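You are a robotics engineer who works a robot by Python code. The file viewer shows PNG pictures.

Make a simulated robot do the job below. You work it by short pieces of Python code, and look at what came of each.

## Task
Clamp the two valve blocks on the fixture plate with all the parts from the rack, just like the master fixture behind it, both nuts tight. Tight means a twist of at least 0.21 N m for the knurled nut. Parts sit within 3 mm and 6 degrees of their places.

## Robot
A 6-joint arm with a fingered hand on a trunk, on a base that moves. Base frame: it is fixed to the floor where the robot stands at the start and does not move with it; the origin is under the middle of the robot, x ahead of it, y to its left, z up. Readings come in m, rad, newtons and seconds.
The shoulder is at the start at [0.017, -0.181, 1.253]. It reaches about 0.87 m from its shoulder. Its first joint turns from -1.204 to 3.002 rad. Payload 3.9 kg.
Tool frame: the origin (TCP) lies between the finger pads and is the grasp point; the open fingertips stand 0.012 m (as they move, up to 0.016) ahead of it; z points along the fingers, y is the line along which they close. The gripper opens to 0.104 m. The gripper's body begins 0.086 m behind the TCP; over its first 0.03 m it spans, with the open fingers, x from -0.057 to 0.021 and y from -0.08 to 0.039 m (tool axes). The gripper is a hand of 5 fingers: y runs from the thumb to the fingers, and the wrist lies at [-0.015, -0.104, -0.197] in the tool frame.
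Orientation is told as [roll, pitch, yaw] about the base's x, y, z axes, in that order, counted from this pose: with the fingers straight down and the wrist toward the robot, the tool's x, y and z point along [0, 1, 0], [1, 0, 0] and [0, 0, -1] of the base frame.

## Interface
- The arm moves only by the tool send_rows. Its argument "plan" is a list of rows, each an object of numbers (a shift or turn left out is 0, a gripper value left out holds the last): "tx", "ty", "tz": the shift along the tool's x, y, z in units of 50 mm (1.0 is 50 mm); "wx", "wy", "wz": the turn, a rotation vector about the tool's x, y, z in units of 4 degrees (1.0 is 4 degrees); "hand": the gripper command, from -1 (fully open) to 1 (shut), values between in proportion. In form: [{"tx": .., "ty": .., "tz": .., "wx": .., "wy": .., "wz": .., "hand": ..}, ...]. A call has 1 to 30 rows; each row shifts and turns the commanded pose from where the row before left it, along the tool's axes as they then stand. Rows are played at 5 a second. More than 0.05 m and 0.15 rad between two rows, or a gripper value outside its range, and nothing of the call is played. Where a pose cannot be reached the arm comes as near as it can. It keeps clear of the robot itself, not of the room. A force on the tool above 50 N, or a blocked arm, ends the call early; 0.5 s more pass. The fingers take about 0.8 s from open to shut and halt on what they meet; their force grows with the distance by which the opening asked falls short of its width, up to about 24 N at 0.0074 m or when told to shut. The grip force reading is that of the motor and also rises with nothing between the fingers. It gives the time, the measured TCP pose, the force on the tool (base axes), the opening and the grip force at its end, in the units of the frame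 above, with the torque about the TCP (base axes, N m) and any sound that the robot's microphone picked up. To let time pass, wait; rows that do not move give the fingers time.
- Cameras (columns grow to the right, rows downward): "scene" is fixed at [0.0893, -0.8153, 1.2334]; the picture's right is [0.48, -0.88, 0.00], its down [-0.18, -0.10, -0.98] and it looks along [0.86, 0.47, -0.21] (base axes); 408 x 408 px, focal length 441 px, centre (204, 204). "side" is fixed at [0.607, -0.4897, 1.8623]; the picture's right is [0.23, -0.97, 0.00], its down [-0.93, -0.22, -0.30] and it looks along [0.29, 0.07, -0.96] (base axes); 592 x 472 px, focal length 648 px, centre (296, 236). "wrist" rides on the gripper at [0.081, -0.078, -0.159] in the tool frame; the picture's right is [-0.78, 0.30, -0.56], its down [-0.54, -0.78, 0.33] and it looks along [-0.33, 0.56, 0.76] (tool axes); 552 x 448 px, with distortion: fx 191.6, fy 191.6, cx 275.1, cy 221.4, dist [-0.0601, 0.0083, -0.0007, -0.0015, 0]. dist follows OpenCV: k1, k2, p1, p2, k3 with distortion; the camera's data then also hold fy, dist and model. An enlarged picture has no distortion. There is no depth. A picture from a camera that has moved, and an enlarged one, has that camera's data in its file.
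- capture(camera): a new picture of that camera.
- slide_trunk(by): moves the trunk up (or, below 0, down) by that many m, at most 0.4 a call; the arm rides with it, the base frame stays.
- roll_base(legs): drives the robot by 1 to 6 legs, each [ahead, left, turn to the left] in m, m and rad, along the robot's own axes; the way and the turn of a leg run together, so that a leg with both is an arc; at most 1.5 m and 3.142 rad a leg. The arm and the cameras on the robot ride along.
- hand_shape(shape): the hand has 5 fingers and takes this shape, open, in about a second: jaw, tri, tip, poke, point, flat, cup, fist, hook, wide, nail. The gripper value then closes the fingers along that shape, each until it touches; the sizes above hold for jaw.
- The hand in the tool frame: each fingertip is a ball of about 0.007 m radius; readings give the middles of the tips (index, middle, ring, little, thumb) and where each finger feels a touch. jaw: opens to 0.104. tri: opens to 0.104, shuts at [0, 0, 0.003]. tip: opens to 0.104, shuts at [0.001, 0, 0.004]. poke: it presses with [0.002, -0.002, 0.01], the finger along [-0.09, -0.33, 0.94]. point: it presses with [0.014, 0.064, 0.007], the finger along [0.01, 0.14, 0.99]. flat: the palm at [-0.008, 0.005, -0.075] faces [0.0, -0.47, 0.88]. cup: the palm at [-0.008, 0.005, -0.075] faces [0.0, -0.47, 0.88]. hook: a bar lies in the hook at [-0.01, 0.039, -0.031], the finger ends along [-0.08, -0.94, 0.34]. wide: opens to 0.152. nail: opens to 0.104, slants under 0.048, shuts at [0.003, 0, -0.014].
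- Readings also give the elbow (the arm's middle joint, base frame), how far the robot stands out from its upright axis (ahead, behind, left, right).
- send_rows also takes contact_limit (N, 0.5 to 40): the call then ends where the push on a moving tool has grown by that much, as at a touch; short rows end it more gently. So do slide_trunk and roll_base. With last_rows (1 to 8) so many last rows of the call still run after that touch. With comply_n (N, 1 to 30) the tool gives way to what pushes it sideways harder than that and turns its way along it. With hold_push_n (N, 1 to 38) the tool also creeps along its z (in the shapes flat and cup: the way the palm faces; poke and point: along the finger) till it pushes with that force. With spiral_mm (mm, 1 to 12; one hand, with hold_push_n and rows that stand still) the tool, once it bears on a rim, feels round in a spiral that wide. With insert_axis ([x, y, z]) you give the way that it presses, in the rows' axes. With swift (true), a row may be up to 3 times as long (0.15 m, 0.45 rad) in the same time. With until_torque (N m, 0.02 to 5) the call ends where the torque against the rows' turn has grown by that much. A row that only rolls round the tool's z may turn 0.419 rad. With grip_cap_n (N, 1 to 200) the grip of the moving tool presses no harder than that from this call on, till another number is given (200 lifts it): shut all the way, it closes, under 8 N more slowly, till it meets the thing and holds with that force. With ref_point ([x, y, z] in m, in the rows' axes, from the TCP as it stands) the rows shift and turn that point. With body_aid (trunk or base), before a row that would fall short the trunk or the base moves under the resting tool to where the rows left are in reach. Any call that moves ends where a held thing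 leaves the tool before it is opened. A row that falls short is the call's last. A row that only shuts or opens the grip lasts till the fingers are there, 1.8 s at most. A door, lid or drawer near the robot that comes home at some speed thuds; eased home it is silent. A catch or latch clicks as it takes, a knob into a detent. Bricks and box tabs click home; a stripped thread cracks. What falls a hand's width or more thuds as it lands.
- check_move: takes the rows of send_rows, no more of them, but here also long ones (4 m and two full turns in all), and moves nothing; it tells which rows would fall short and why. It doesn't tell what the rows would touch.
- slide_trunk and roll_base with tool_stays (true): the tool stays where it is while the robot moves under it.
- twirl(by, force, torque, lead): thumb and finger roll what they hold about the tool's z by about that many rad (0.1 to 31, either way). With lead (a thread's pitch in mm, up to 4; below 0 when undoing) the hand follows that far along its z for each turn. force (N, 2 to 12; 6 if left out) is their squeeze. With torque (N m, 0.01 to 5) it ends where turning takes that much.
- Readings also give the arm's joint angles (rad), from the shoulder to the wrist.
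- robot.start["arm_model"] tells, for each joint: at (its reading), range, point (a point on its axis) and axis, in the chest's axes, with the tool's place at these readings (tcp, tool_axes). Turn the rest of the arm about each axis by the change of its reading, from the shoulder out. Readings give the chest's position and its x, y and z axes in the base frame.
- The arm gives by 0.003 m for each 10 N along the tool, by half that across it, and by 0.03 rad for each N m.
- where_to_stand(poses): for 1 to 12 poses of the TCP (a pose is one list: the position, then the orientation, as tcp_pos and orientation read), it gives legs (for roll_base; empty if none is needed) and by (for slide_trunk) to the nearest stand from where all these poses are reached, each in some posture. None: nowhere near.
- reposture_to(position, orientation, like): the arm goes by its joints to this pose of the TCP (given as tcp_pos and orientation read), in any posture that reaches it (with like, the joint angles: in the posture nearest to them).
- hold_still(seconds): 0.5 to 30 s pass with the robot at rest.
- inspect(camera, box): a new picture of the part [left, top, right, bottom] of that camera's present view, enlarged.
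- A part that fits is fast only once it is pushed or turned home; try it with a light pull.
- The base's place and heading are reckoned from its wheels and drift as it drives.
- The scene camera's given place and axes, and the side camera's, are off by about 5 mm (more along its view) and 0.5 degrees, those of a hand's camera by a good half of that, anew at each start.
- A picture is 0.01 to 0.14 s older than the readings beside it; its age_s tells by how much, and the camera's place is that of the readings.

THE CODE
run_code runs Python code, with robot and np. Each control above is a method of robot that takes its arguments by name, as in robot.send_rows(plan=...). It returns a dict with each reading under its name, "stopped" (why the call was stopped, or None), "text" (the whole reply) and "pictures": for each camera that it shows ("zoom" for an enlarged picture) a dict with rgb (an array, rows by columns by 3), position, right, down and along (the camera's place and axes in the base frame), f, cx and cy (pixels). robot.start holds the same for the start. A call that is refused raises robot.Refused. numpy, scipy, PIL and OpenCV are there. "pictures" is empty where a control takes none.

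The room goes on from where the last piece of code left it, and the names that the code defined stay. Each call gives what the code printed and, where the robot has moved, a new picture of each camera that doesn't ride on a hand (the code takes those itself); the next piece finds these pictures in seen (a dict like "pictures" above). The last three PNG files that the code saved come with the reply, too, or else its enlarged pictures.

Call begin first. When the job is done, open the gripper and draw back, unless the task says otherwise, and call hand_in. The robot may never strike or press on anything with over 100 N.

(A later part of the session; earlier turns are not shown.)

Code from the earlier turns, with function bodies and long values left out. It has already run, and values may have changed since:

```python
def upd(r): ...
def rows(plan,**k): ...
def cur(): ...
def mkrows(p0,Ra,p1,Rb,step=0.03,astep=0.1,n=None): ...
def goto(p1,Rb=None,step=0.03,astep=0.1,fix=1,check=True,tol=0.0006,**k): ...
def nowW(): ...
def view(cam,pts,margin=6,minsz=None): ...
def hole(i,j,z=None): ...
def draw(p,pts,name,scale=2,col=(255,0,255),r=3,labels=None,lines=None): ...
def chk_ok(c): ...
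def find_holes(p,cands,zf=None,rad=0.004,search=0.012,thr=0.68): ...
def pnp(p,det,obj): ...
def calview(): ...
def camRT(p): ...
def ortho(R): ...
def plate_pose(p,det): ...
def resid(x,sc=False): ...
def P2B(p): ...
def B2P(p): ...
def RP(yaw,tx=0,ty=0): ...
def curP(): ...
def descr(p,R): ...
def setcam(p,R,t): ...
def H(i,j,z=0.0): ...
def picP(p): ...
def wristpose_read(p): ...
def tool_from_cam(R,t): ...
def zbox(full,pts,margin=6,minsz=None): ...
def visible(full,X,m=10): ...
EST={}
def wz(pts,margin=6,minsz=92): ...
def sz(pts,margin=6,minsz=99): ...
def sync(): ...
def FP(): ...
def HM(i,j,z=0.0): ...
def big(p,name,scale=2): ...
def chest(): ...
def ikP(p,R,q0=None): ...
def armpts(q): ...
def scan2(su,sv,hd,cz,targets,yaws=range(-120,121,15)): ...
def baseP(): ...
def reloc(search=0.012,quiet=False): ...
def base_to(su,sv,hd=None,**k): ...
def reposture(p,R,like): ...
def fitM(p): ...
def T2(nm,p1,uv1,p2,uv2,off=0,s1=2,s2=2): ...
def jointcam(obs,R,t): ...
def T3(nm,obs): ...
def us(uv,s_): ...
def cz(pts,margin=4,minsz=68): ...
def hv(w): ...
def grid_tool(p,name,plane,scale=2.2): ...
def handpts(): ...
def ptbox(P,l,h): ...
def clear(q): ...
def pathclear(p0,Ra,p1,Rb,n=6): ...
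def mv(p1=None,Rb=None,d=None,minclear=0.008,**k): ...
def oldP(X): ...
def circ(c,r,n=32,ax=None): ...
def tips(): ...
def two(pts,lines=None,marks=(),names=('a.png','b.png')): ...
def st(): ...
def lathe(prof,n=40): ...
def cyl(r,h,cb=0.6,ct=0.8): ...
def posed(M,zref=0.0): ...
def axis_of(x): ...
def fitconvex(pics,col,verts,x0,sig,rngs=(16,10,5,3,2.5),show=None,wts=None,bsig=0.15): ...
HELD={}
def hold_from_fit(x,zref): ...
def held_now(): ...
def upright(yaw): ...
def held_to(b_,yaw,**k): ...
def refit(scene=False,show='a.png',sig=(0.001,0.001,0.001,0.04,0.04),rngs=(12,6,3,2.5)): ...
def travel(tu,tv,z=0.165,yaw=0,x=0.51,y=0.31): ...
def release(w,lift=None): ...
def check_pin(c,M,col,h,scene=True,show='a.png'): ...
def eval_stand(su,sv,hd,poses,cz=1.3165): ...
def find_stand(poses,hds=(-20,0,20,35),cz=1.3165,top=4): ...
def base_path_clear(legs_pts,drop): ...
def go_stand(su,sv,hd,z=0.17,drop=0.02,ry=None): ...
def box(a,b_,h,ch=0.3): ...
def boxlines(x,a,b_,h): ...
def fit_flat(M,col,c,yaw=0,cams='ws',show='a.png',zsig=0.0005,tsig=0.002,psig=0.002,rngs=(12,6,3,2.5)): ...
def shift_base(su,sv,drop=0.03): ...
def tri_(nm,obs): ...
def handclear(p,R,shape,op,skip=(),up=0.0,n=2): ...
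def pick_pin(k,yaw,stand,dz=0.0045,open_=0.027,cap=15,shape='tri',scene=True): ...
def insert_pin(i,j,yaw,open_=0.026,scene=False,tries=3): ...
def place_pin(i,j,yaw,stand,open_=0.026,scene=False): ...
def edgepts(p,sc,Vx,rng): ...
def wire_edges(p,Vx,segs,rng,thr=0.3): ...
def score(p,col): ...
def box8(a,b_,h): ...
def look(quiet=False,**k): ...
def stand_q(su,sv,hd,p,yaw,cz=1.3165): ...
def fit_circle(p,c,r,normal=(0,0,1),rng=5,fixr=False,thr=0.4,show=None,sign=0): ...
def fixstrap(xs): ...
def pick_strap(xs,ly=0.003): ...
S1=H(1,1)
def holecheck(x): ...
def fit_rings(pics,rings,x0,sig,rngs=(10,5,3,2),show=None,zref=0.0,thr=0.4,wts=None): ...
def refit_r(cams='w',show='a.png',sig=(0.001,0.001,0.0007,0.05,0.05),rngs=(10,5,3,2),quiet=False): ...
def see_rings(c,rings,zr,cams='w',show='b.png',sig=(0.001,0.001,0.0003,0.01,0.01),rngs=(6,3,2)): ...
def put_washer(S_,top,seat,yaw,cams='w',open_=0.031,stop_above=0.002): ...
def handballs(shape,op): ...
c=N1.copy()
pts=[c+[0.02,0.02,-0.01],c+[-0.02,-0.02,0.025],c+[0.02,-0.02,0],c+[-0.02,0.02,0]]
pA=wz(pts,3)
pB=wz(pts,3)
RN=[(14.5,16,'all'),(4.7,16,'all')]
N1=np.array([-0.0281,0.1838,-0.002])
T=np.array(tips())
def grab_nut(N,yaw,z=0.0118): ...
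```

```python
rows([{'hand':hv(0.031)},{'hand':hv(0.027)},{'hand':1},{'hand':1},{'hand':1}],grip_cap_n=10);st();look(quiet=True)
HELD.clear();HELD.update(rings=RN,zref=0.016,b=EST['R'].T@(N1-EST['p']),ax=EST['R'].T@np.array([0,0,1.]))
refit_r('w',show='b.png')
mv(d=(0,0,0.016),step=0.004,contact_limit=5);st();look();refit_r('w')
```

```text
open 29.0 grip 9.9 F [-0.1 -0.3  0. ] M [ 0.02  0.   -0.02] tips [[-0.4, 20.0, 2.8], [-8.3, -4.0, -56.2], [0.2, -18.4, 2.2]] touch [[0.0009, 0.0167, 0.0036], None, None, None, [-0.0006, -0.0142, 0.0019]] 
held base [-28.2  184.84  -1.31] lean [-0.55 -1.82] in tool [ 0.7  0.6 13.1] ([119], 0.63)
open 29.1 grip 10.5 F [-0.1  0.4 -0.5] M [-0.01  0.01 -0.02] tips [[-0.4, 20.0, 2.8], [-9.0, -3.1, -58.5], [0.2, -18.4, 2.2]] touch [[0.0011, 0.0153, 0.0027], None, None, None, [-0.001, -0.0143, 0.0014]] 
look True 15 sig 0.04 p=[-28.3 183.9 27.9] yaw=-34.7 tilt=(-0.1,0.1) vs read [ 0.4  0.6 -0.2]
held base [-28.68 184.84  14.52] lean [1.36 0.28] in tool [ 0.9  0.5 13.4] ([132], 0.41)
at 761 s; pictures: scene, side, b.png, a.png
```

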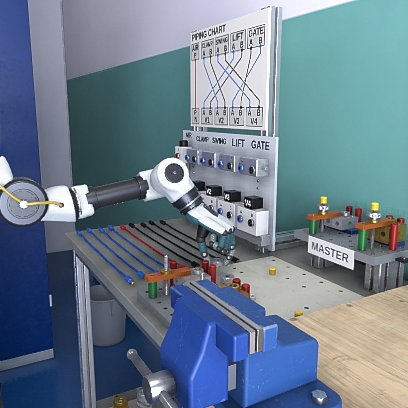

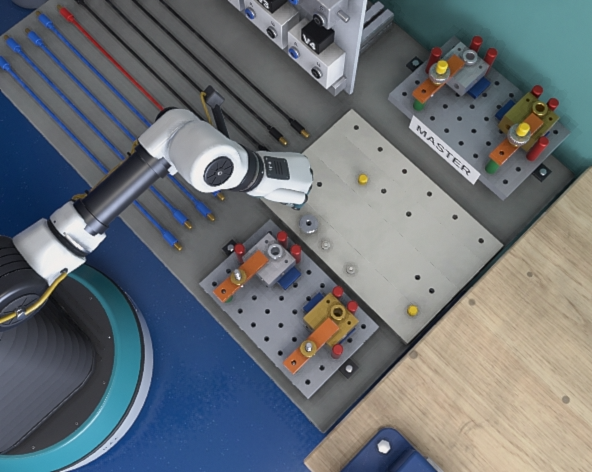

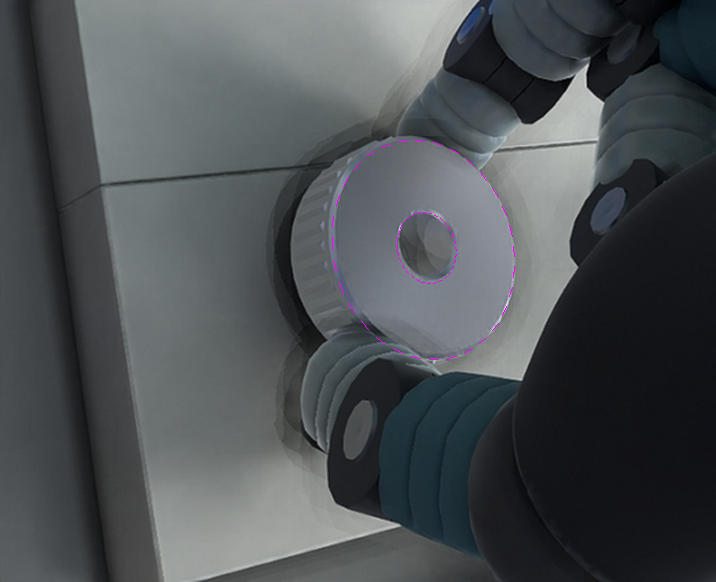

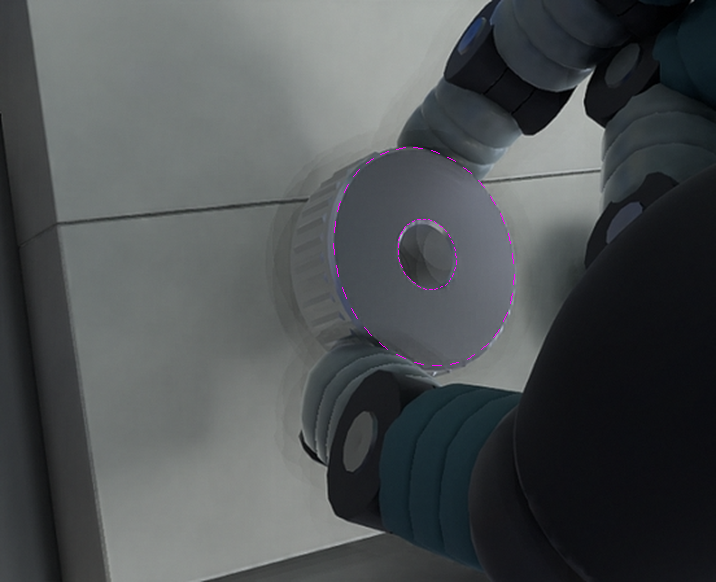

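```python
mv(d=(0,0,0.10),step=0.02)
held_to(S1+[0,0,0.082+0.03],-40,step=0.02);look();refit_r('w',rngs=(14,8,4,2));st()
held_to(S1+[0,0,0.082+0.007],-40,step=0.01);look();b_,ax=refit_r('w')
pts=[S1+[0.03,0.03,0.05],S1+[-0.03,-0.03,0.115],S1+[0.03,-0.03,0.08],S1+[-0.03,0.03,0.08]]
p=cz(pts,4);big(p,'c.png',2)
```

```text
look True 13 sig 0.09 p=[28.7 27.7 125.7] yaw=-40.2 tilt=(-1.1,-0.8) vs read [-0.   0.3  0.3]
held base [ 29.9   28.79 111.08] lean [-1.43  0.49] in tool [ 0.   1.3 14.6] ([138], 0.26)
open 28.9 grip 10.4 F [-1.  -0.8 -0.2] M [-0.02 -0.02 -0.02] tips [[-0.4, 20.0, 2.8], [-9.0, -3.1, -58.5], [1.1, -18.8, 1.7]] touch [[0.0003, 0.0161, 0.0033], None, None, None, [0.0001, -0.0138, 0.0012]] 
look True 10 sig 0.10 p=[29.8 29.4 103.4] yaw=-40.2 tilt=(-0.5,0.6) vs read [1.  0.1 0.9]
held base [30.46 30.77 88.82] lean [ 0.5  -0.33] in tool [ 0.3  1.3 14.6] ([137], 0.36)
at 767 s; pictures: scene, side, a.png, c.png
```

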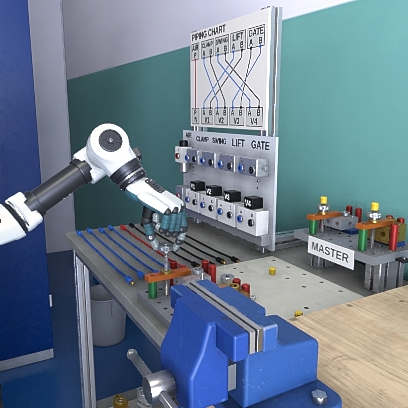

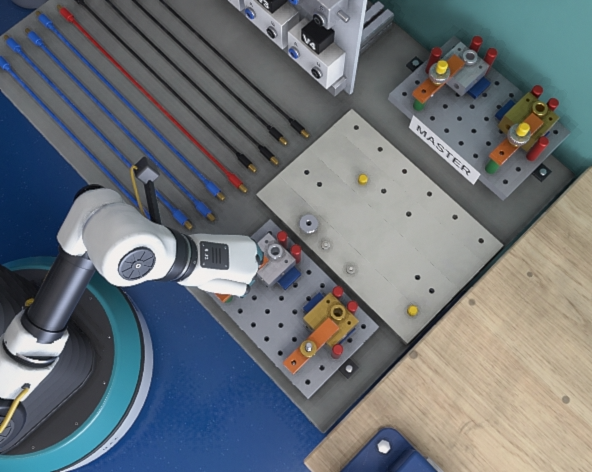

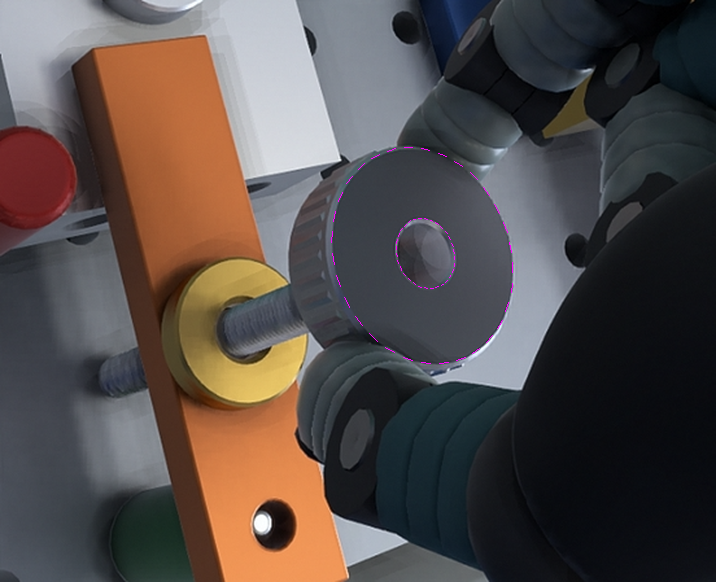

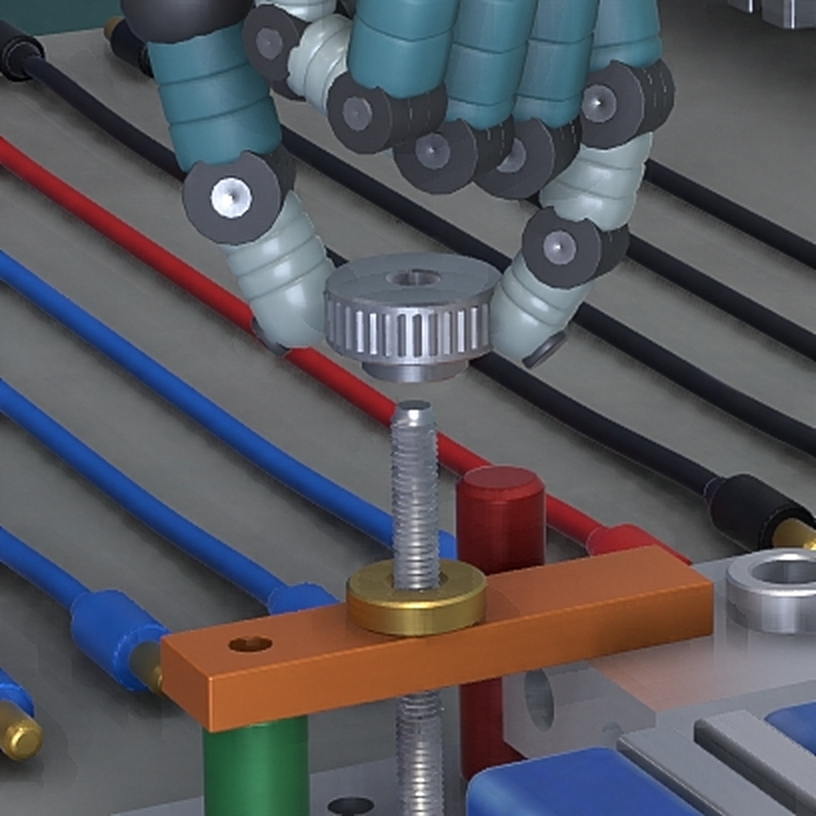

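```python
b_,ax=refit_r('wc')
def centre_over(S_,top,yaw,cams,gap=0.002,tol=0.0005,n=4):
    b_,ax=held_now()
    for k in range(n):
        if k and np.hypot(*(b_-S_)[:2])<tol and np.degrees(np.hypot(*ax[:2]))<1.2: break
        e=(S_-b_)*0.3
        if np.degrees(np.hypot(*ax[:2]))>1.0: held_to(S_+[-e[0],-e[1],top+gap],yaw)
        else: mv(d=np.r_[0.7*(S_-b_)[:2],top+gap-b_[2]],step=0.003,contact_limit=2)
        look(quiet=True);b_,ax=refit_r(cams)
    return b_,ax
b_,ax=centre_over(S1,0.082,-40,'wc')
p=cz(pts,4);big(p,'c.png',2)
```

```text
held base [30.21 30.62 89.3 ] lean [0.33 0.07] in tool [ 0.4  1.  14.1] ([137, 123], 0.28)
held base [30.03 30.75 84.43] lean [0.24 0.17] in tool [ 0.3  1.  14.1] ([136, 110], 0.29)
held base [30.25 30.63 84.24] lean [0.26 0.07] in tool [ 0.3  1.1 14.2] ([137, 115], 0.26)
held base [29.74 29.83 83.44] lean [0.34 0.  ] in tool [ 0.3  1.1 14.3] ([139, 104], 0.34)
at 768 s; pictures: scene, side, a.png, c.png
```

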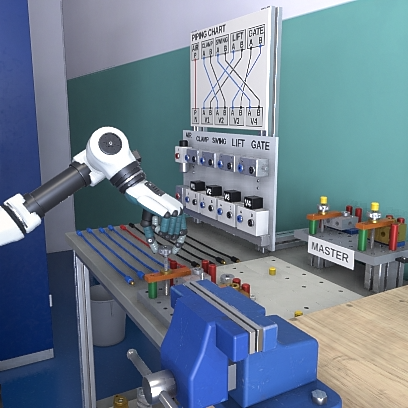

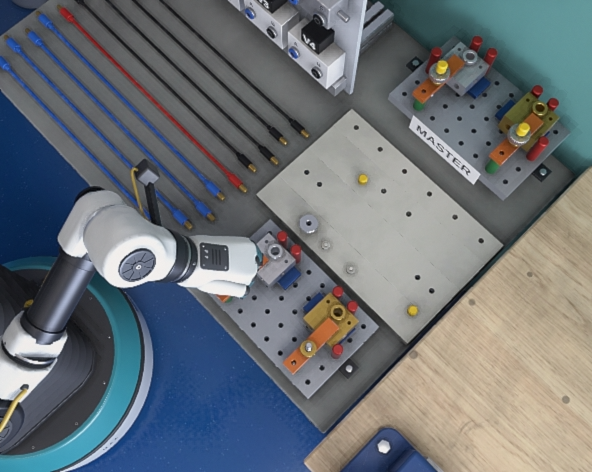

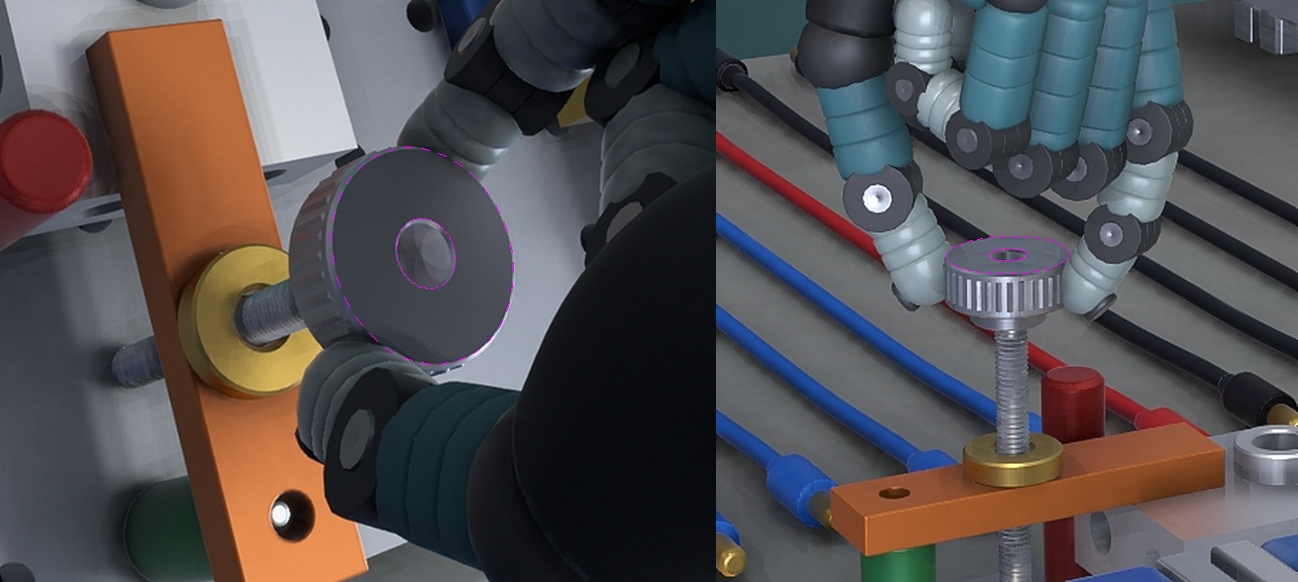

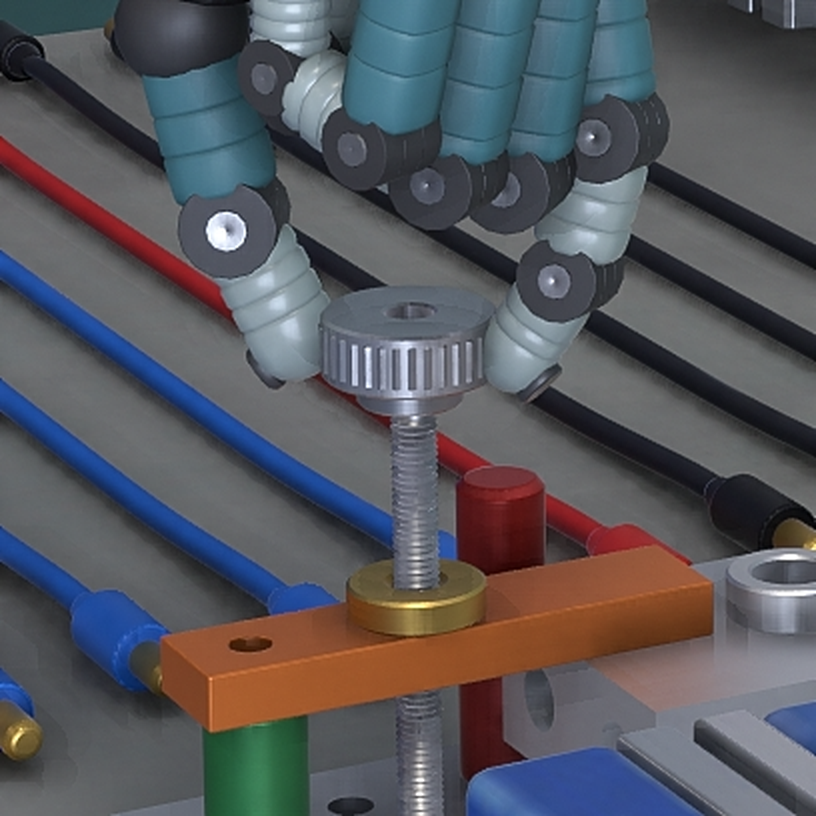

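```python
print(p['right'])
rr=np.array(p['right']);rr[2]=0
mv(d=rr*0.0004+[0,0,-0.001],step=0.001,contact_limit=1.5)
r=mv(d=(0,0,-0.008),step=0.001,contact_limit=2);st();print(r['text']);look();b_,ax=refit_r('wc')
p=cz(pts,4);big(p,'c.png',2)
```

```text
[0.4914 0.8709 0.0016]
open 25.9 grip 10.2 F [ 0.1  0.3 -0.5] M [0.02 0.01 0.  ] tips [[1.2, 20.4, 2.7], [-9.0, -3.1, -58.5], [-0.3, -19.4, 4.1]] touch [[0.0012, 0.0156, 0.0026], None, None, None, [-0.0007, -0.0138, 0.0031]] 
clock: 771.3
tcp_pos: [0.7967, -0.3518, 0.9571]
orientation: [0.012, -0.008, -1.275]
wrist_force: [0.2, -0.3, -0.5]
moment: [0.0, -0.02, 0.0]
opening: 0.0259
grasp_force: 10.2
shape: tip
fingertips: [[0.0012, 0.0204, 0.0027], [-0.009, -0.0031, -0.0585], [-0.0253, -0.0043, -0.0668], [-0.0367, -0.0065, -0.0691], [-0.0003, -0.0194, 0.0041]]
touch: [[0.0012, 0.0156, 0.0026], -, -, -, [-0.0007, -0.0138, 0.0031]]
joint angles: [0.154, 0.347, 0.0, 1.927, -0.075, -1.571, 0.723]
elbow: [0.538, -0.0759, 1.015]
joints allow a turn about the tool's z of: [1.047, -2.269]
trunk travel left (down, up): [-0.42, 0.037]
robot x, y, heading: [0.6234, 0.2175, -0.577]
stands out: [0.497, 0.313, 0.284, 0.445]
chest position: [0.5972, 0.2304, 1.3166]
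chest axes: [[0.8388, -0.5444, -0.005], [0.5444, 0.8388, 0.0029], [0.0026, -0.0052, 1.0]]
look True 9 sig 0.10 p=[29.7 28.9 89.3] yaw=-40.2 tilt=(-0.5,0.6) vs read [ 0.5 -0.8  0.6]
held base [30.47 30.08 74.68] lean [-1.   -1.11] in tool [-0.   1.2 14.6] ([136, 122], 0.26)
at 771 s; pictures: scene, side, a.png, c.png
```

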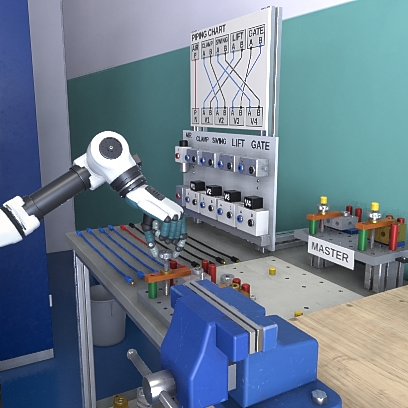

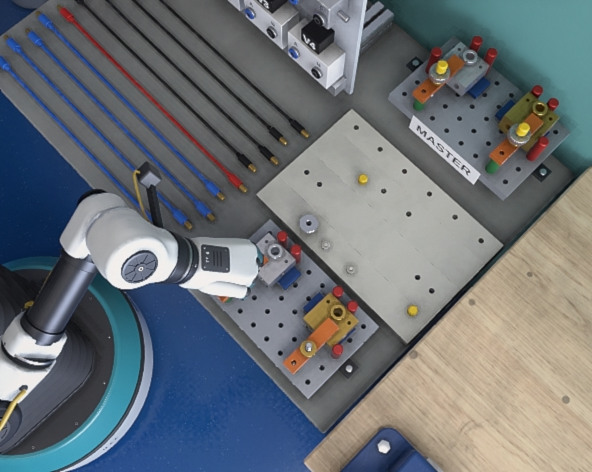

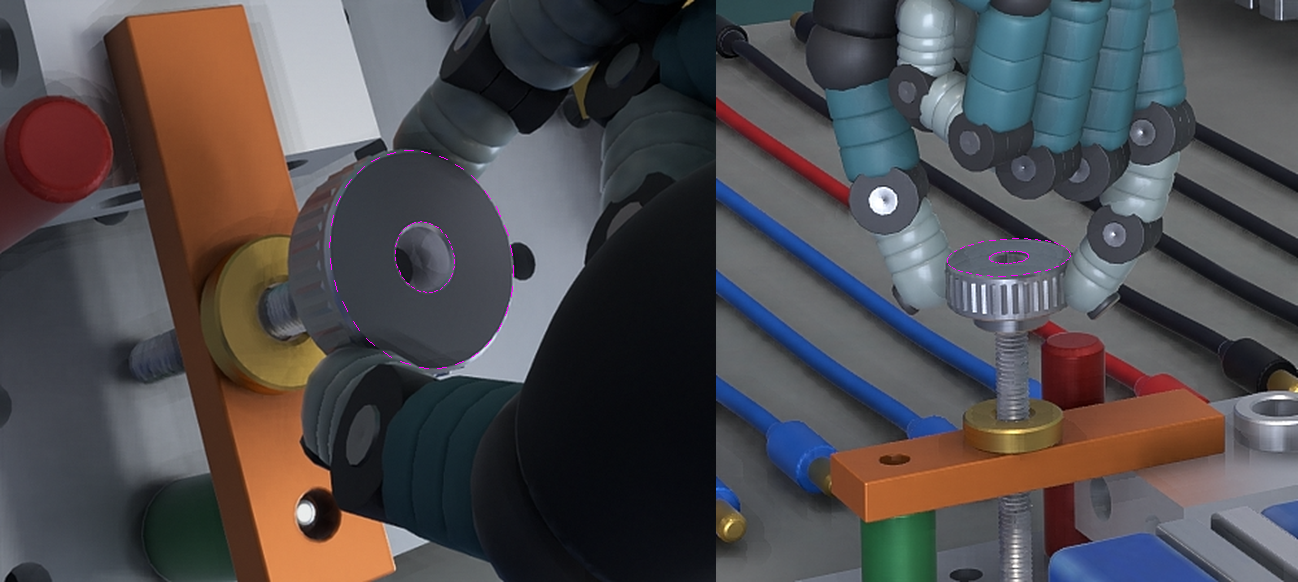

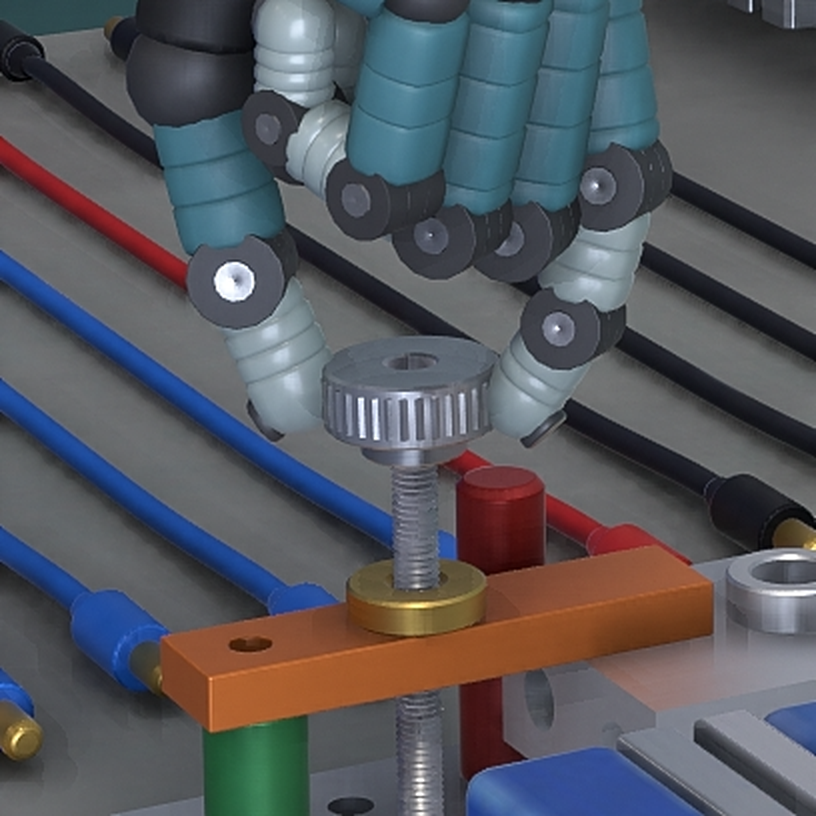

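```python
r=mv(d=(0,0.0003,-0.022),step=0.0015,contact_limit=2);st();look();b_,ax=refit_r('wc')
p=cz(pts,4);big(p,'c.png',2)
```

```text
STOPPED: stopped in row 15: the force on the tool changed by as much as was asked; the commanded pose now lies on the row's line, as far along as the tool got p=[29.5 28.7 70.5] yaw=-40.2 tilt=(-0.6,0.6) F [0.3 0.2 0.1]
open 27.1 grip 10.6 F [0.3 0.2 0.1] M [ 0.02 -0.02  0.  ] tips [[0.3, 19.7, 2.4], [-9.0, -3.1, -58.5], [-0.3, -19.4, 4.1]] touch [[0.001, 0.0155, 0.0032], None, None, None, [0.0005, -0.0142, 0.0027]] 
look True 7 sig 0.10 p=[29.8 29.0 70.8] yaw=-40.2 tilt=(-0.5,0.6) vs read [ 0.6  0.5 -0.3]
held base [30.31 30.18 56.51] lean [ 0.29 -0.68] in tool [ 0.3  1.1 14.3] ([128, 118], 0.41)
at 775 s; pictures: scene, side, a.png, c.png
```

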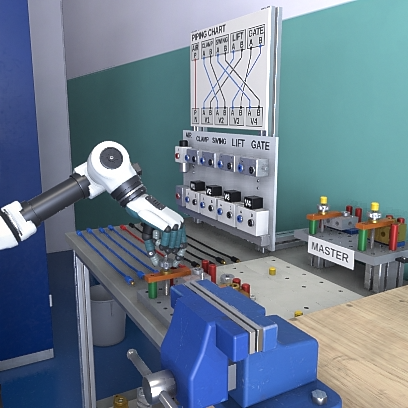

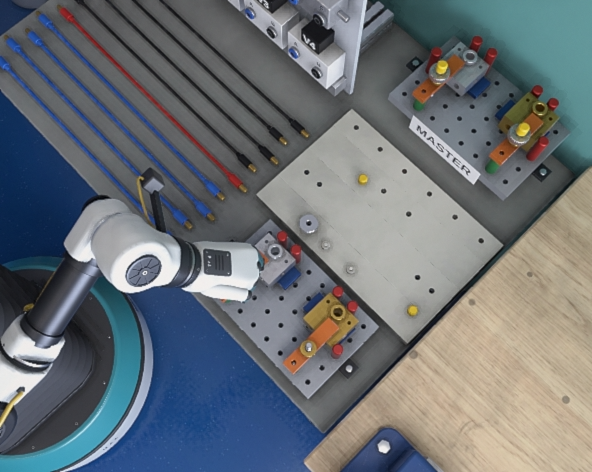

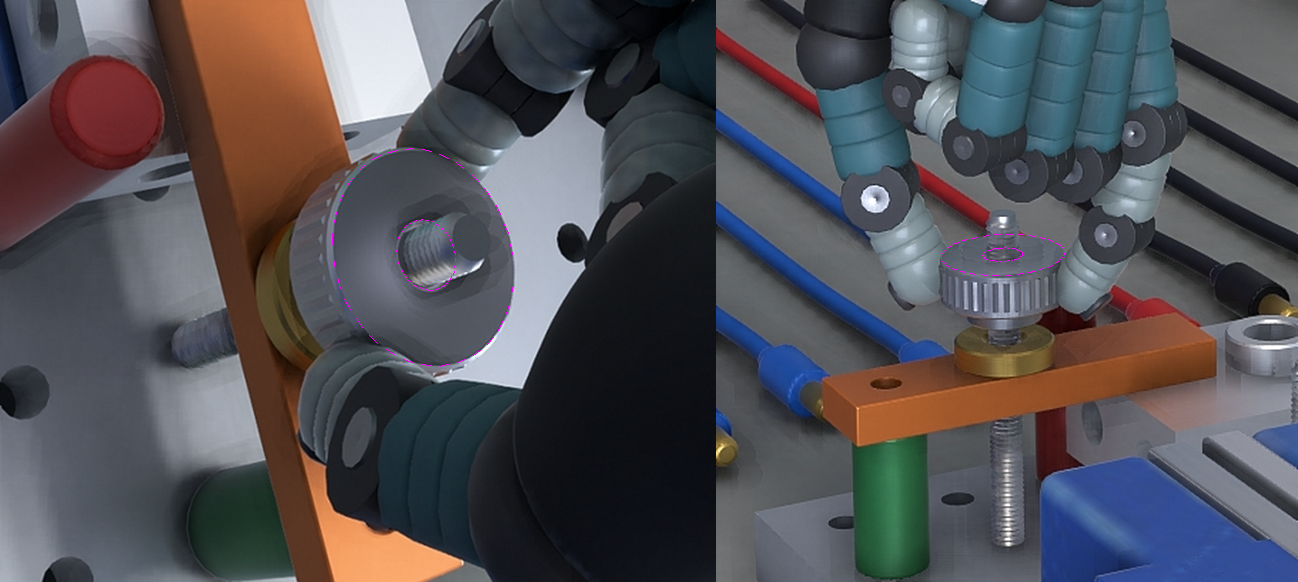

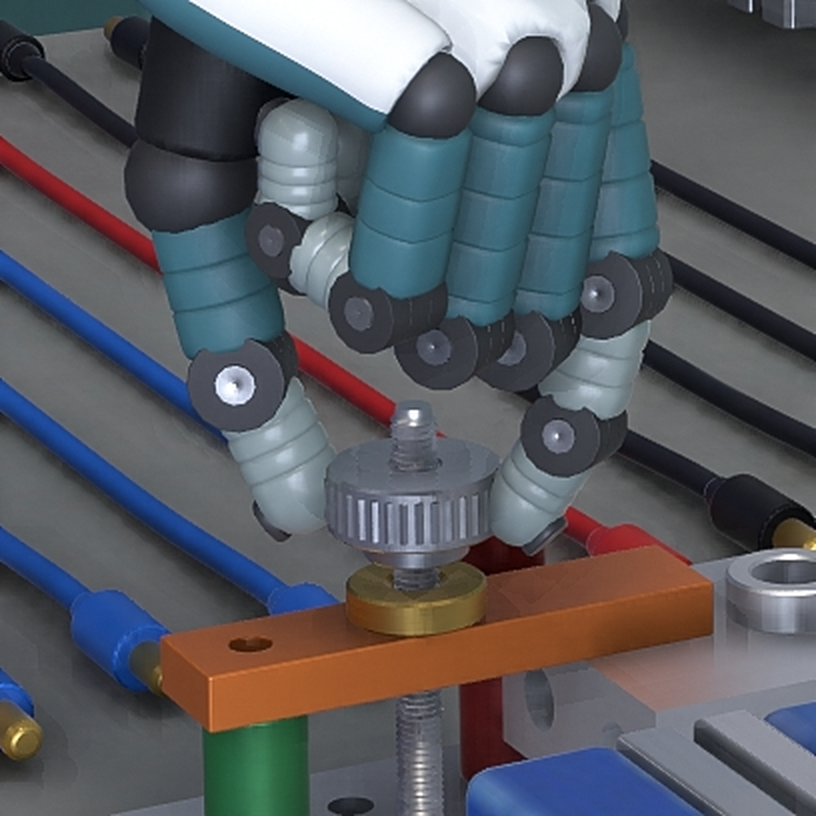

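```python
def tw(by,**k):
    r=upd(robot.twirl(by=by,**k));sync()
    print([l for l in r['text'].split('\n') if not any(l.startswith(s) for s in ('fingertips','joint','elbow','trunk','robot x','stands','chest','shape'))])
    return r
def nutfit(S_,z0,cams='wc'):
    look(quiet=True);b_,ax=see_rings(S_+[0,0,z0],RN,0.016,cams=cams,sig=(0.001,0.001,0.002,0.02,0.02),rngs=(14,8,4,2));print('tcp',descr(EST['p'],EST['R']));return b_,ax
r=tw(6.28,force=6,torque=0.12,lead=1.25)
b_,ax=nutfit(S1,0.055)
p=cz(pts,4);big(p,'c.png',2);print(r.keys())
```

```text
['clock: 793.4', 'tcp_pos: [0.7977, -0.3518, 0.9363]', 'orientation: [0.011, -0.008, -1.275]', 'wrist_force: [0.7, 0.5, 0.3]', 'moment: [-0.04, -0.01, -0.02]', 'opening: 0.0348', 'grasp_force: 0.1', 'fingers rolled: 6.248', 'strokes: 9']
part base [30.14 30.09 55.  ] lean [ 0.47 -0.23] ([133, 118], 0.37)
tcp p=[29.6 29.3 69.4] yaw=-40.2 tilt=(-0.5,0.6)
dict_keys(['stopped', 'text', 'clock', 'tcp_pos', 'orientation', 'wrist_force', 'moment', 'opening', 'grasp_force', 'shape', 'fingertips', 'joint angles', 'elbow', 'trunk travel left (down, up)', 'robot x, y, heading', 'stands out', 'chest position', 'chest axes', 'fingers rolled', 'strokes', 'pictures'])
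at 793 s; pictures: scene, side, b.png, c.png
```

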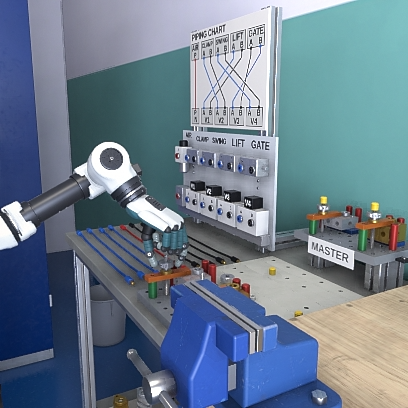

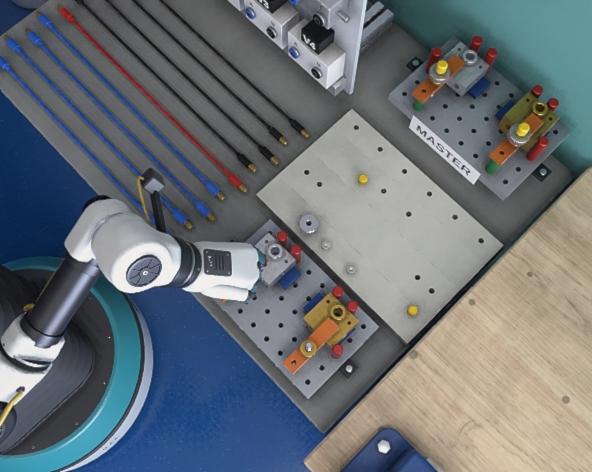

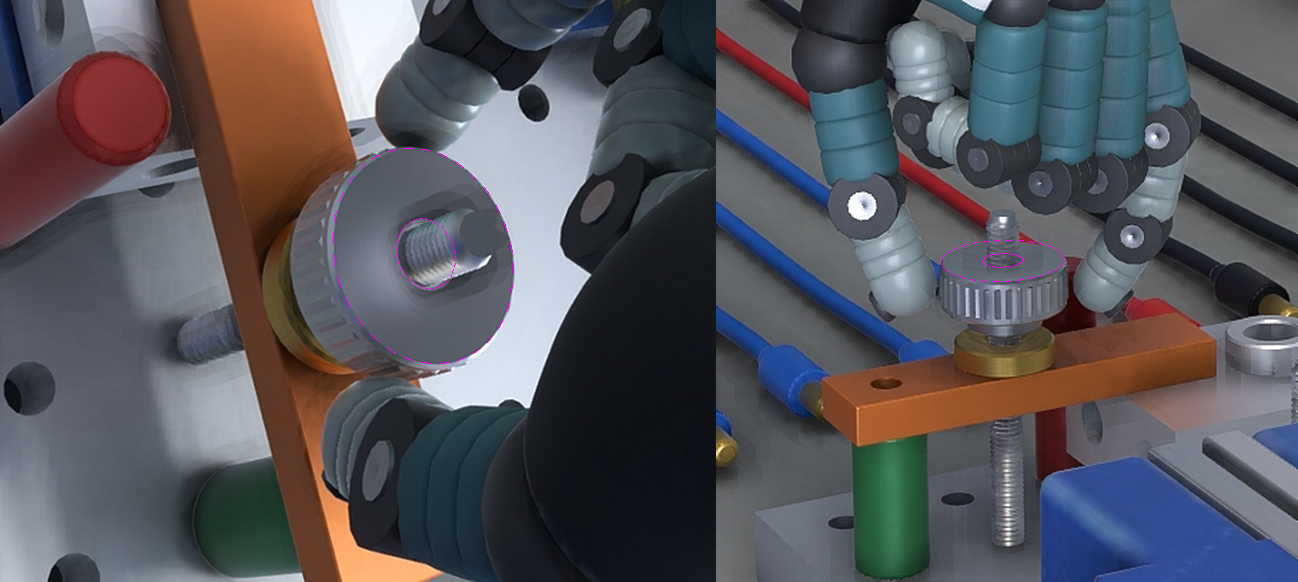

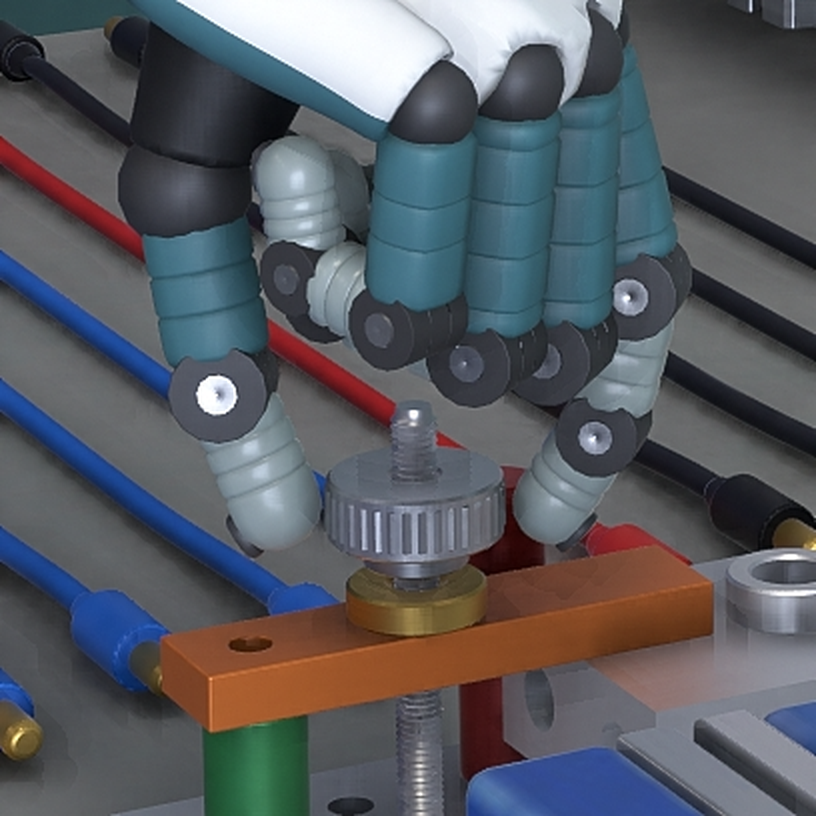

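```python
r=tw(20,force=7,torque=0.12,lead=1.25)
b_,ax=nutfit(S1,0.0525)
p=cz(pts,4);big(p,'c.png',2)
```

```text
['clock: 850.5', 'tcp_pos: [0.7982, -0.3519, 0.9337]', 'orientation: [0.019, 0.002, -2.0]', 'wrist_force: [0.6, 0.4, 0.0]', 'mean force: [-0.12, -0.25, -0.29]', 'moment: [-0.02, -0.01, 0.06]', 'opening: 0.0334', 'grasp_force: 0.0', 'fingers rolled: 14.905', 'strokes: 21', 'stopped: the twist at the wrist rose to the torque asked for']
part base [30.52 29.66 51.35] lean [-0.48 -0.18] ([131, 94], 0.5)
tcp p=[30.2 30.5 66.2] yaw=-81.7 tilt=(0.1,1.1)
at 850 s; pictures: scene, side, b.png, c.png
```

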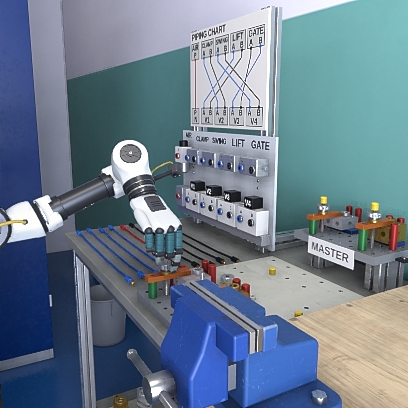

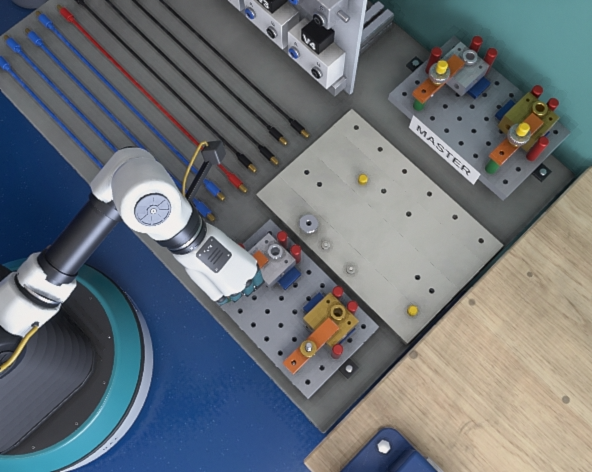

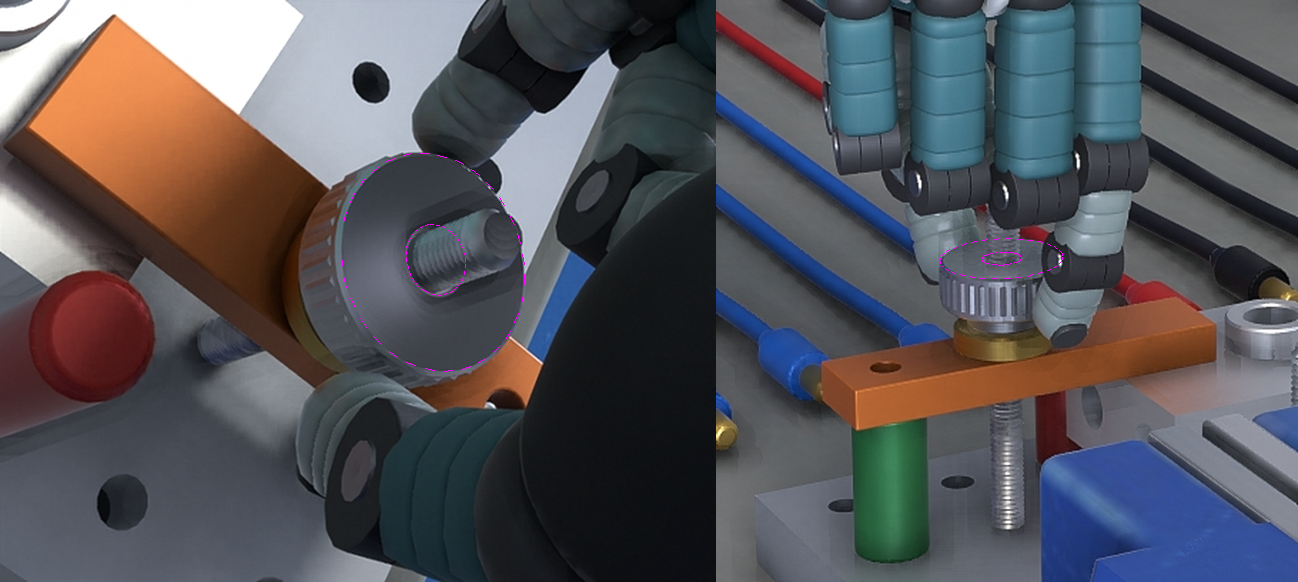

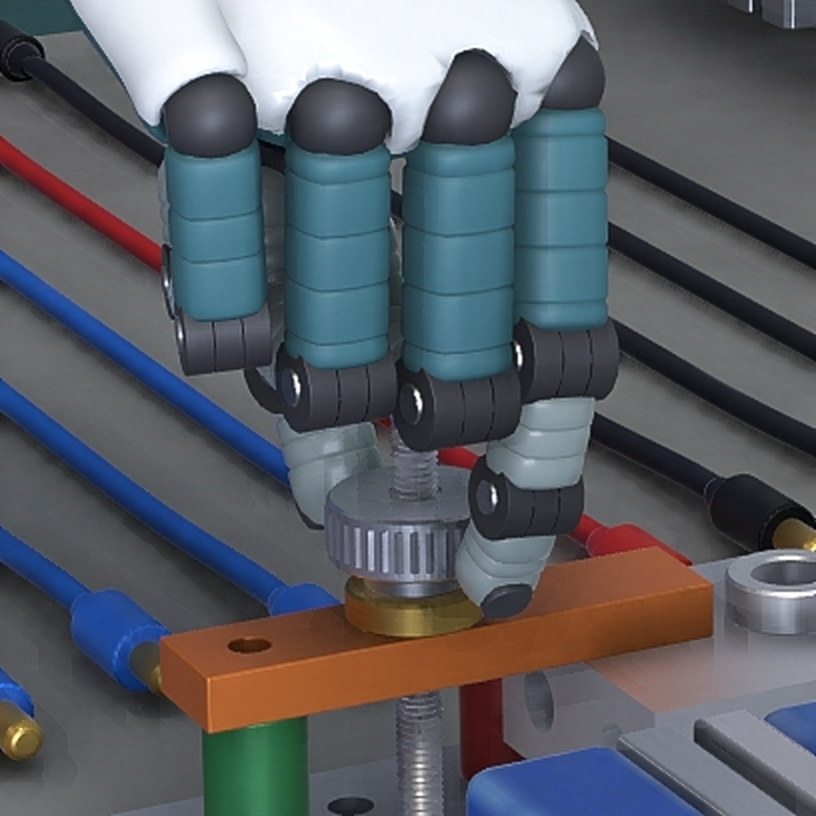

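```python
release(0.040)
mv(S1+[0,0,0.0662],RP(-25),astep=0.08,contact_limit=4);look();st()
e=S1+[0,0,0.0660]-EST['p']
if np.linalg.norm(e)>0.0008: mv(d=0.7*e,step=0.002,contact_limit=3);look()
r=tw(3,force=12,torque=0.30,lead=1.25)
b_,ax=nutfit(S1,0.052)
p=cz(pts,4);big(p,'c.png',2)
```

```text
open 38.9 grip 0.1 F [ 0.3 -0.   0.3] M [ 0.   -0.02  0.  ] tips [[-0.1, 27.4, 4.0], [-7.9, -3.9, -48.0], [0.1, -27.9, 2.9]] touch None 
look True 8 sig 0.09 p=[30.4 29.5 66.5] yaw=-24.9 tilt=(-0.0,-0.2) vs read [ 0.4 -0.5  0. ]
open 38.9 grip 0.1 F [ 0.1 -0.3 -0.6] M [ 0.    0.01 -0.02] tips [[-0.1, 27.4, 4.0], [-7.9, -3.9, -48.0], [0.1, -27.9, 2.9]] touch None 
['clock: 883.1', 'tcp_pos: [0.7957, -0.3477, 0.9327]', 'orientation: [-0.003, 0.0, -1.985]', 'wrist_force: [-0.9, -0.6, -0.6]', 'mean force: [-0.76, 0.13, -0.06]', 'moment: [0.0, 0.01, -0.01]', 'opening: 0.034', 'grasp_force: 0.0', 'fingers rolled: 3.002', 'strokes: 4']
part base [30.38 29.66 51.34] lean [-0.24 -0.29] ([128, 96], 0.47)
tcp p=[27.6 26.4 66.2] yaw=-80.8 tilt=(-0.1,-0.3)
at 883 s; pictures: scene, side, b.png, c.png
```

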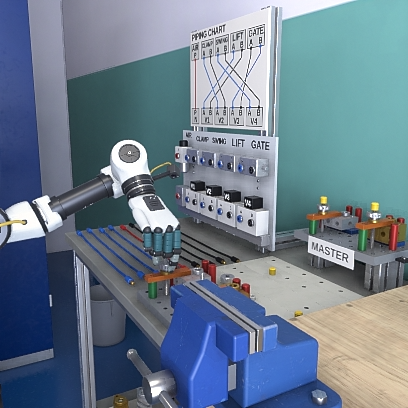

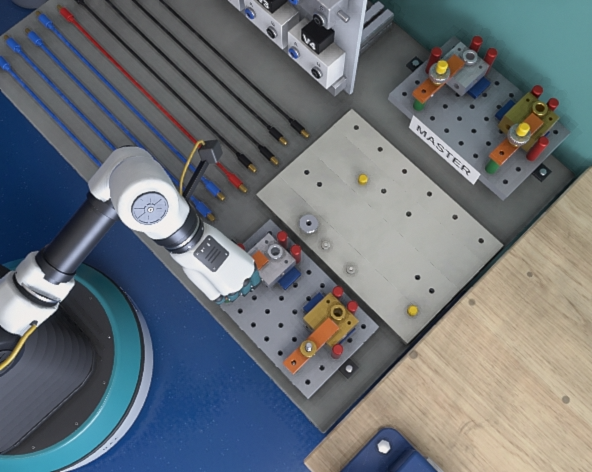

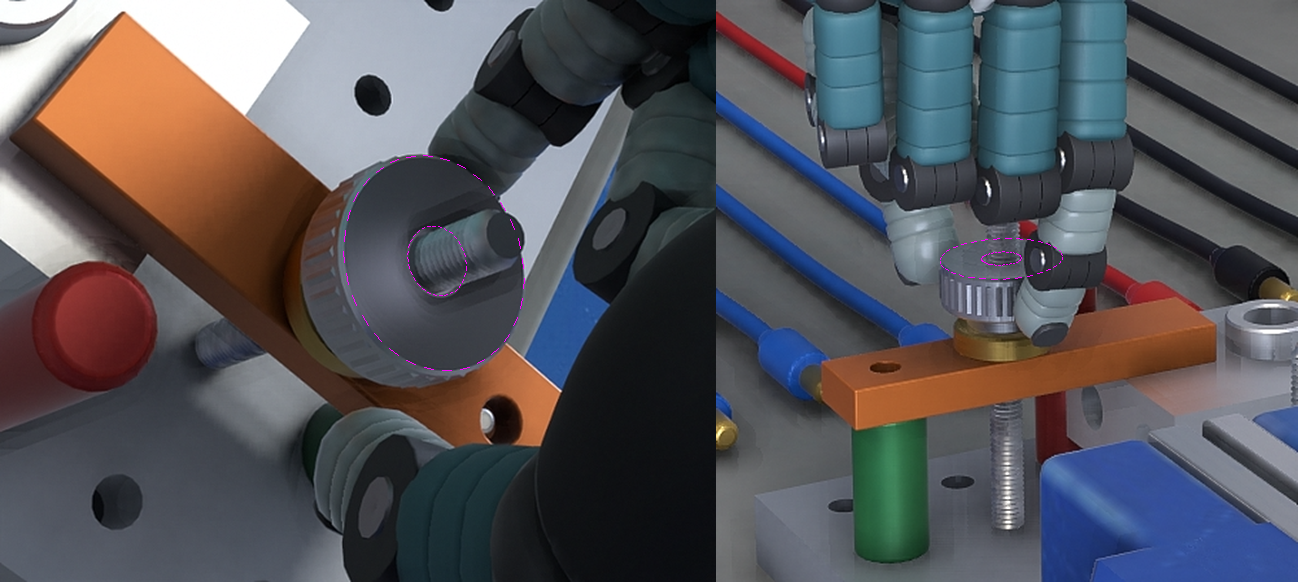

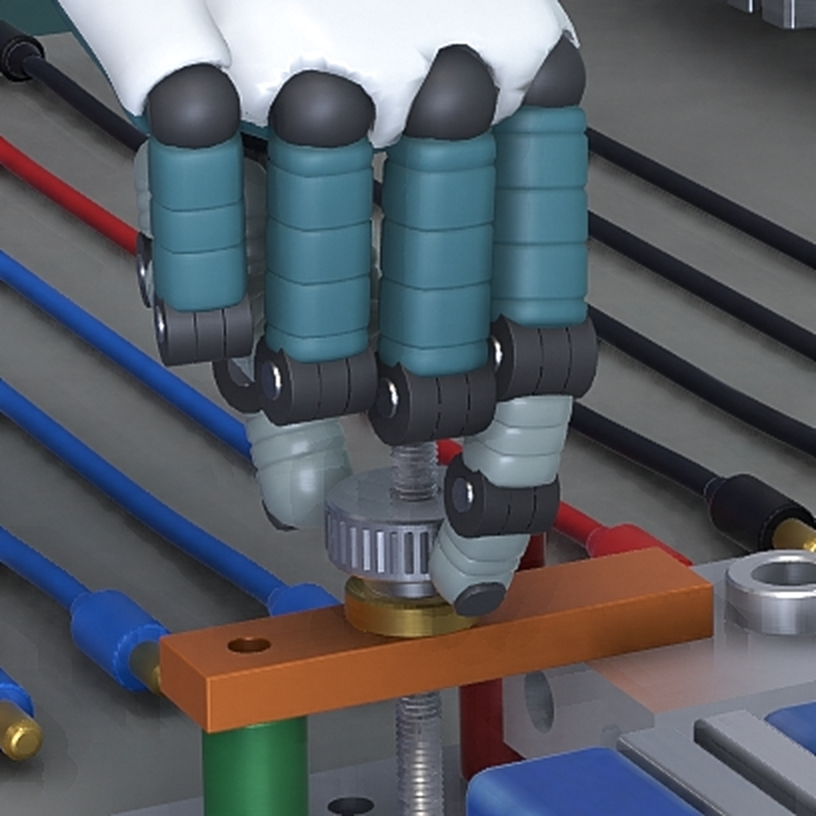

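```python
release(0.044)
mv(S1+[0,0,0.0665],step=0.002,contact_limit=4)
mv(d=(0,0,0.05),step=0.01,contact_limit=4)
mv(S1+[0,0,0.12],RP(-20))
upd(robot.hand_shape(shape='tri'));sync()
rows([{'hand':hv(0.040)}]*3);st();look()
for y in (-10,-20,-45,-70,-90): print(y,handclear(S1+[0,0,0.0665],RP(y),'tri',40,n=3))
b_,ax=nutfit(S1,0.052)
```

```text
open 43.7 grip 0.0 F [-0.1 -0.1  0.5] M [-0.03  0.01 -0.03] tips [[-0.1, 28.2, 4.5], [-7.9, -4.3, -47.3], [0.2, -29.1, 3.1]] touch None 
open 38.6 grip 0.1 F [ 0.2 -0.1  0. ] M [ 0.01 -0.03  0.  ] tips [[8.0, 26.0, 4.3], [-8.8, 27.0, 4.1], [0.0, -28.2, 2.8]] touch None 
look True 16 sig 0.09 p=[30.0 29.8 119.2] yaw=-19.7 tilt=(0.3,-0.1) vs read [-0.4  0.  -0.1]
-10 [(9.0, 'strapL', 7), (12.2, 'red02', 7), (14.0, 'g1', 0)]
-20 [(9.0, 'strapL', 7), (14.0, 'g1', 0), (15.5, 'stud1', 0)]
-45 [(9.1, 'strapL', 7), (15.5, 'stud1', 0), (17.6, 'g1', 0)]
-70 [(12.6, 'strapL', 7), (15.5, 'stud1', 0), (20.1, 'aluL', 7)]
-90 [(15.5, 'strapL', 7), (15.5, 'stud1', 0), (16.1, 'red02', 0)]
part base [30.39 29.94 51.39] lean [-0.24  0.1 ] ([118, 122], 0.36)
tcp p=[30.0 29.8 119.2] yaw=-19.7 tilt=(0.3,-0.1)
at 893 s; pictures: scene, side, b.png
```

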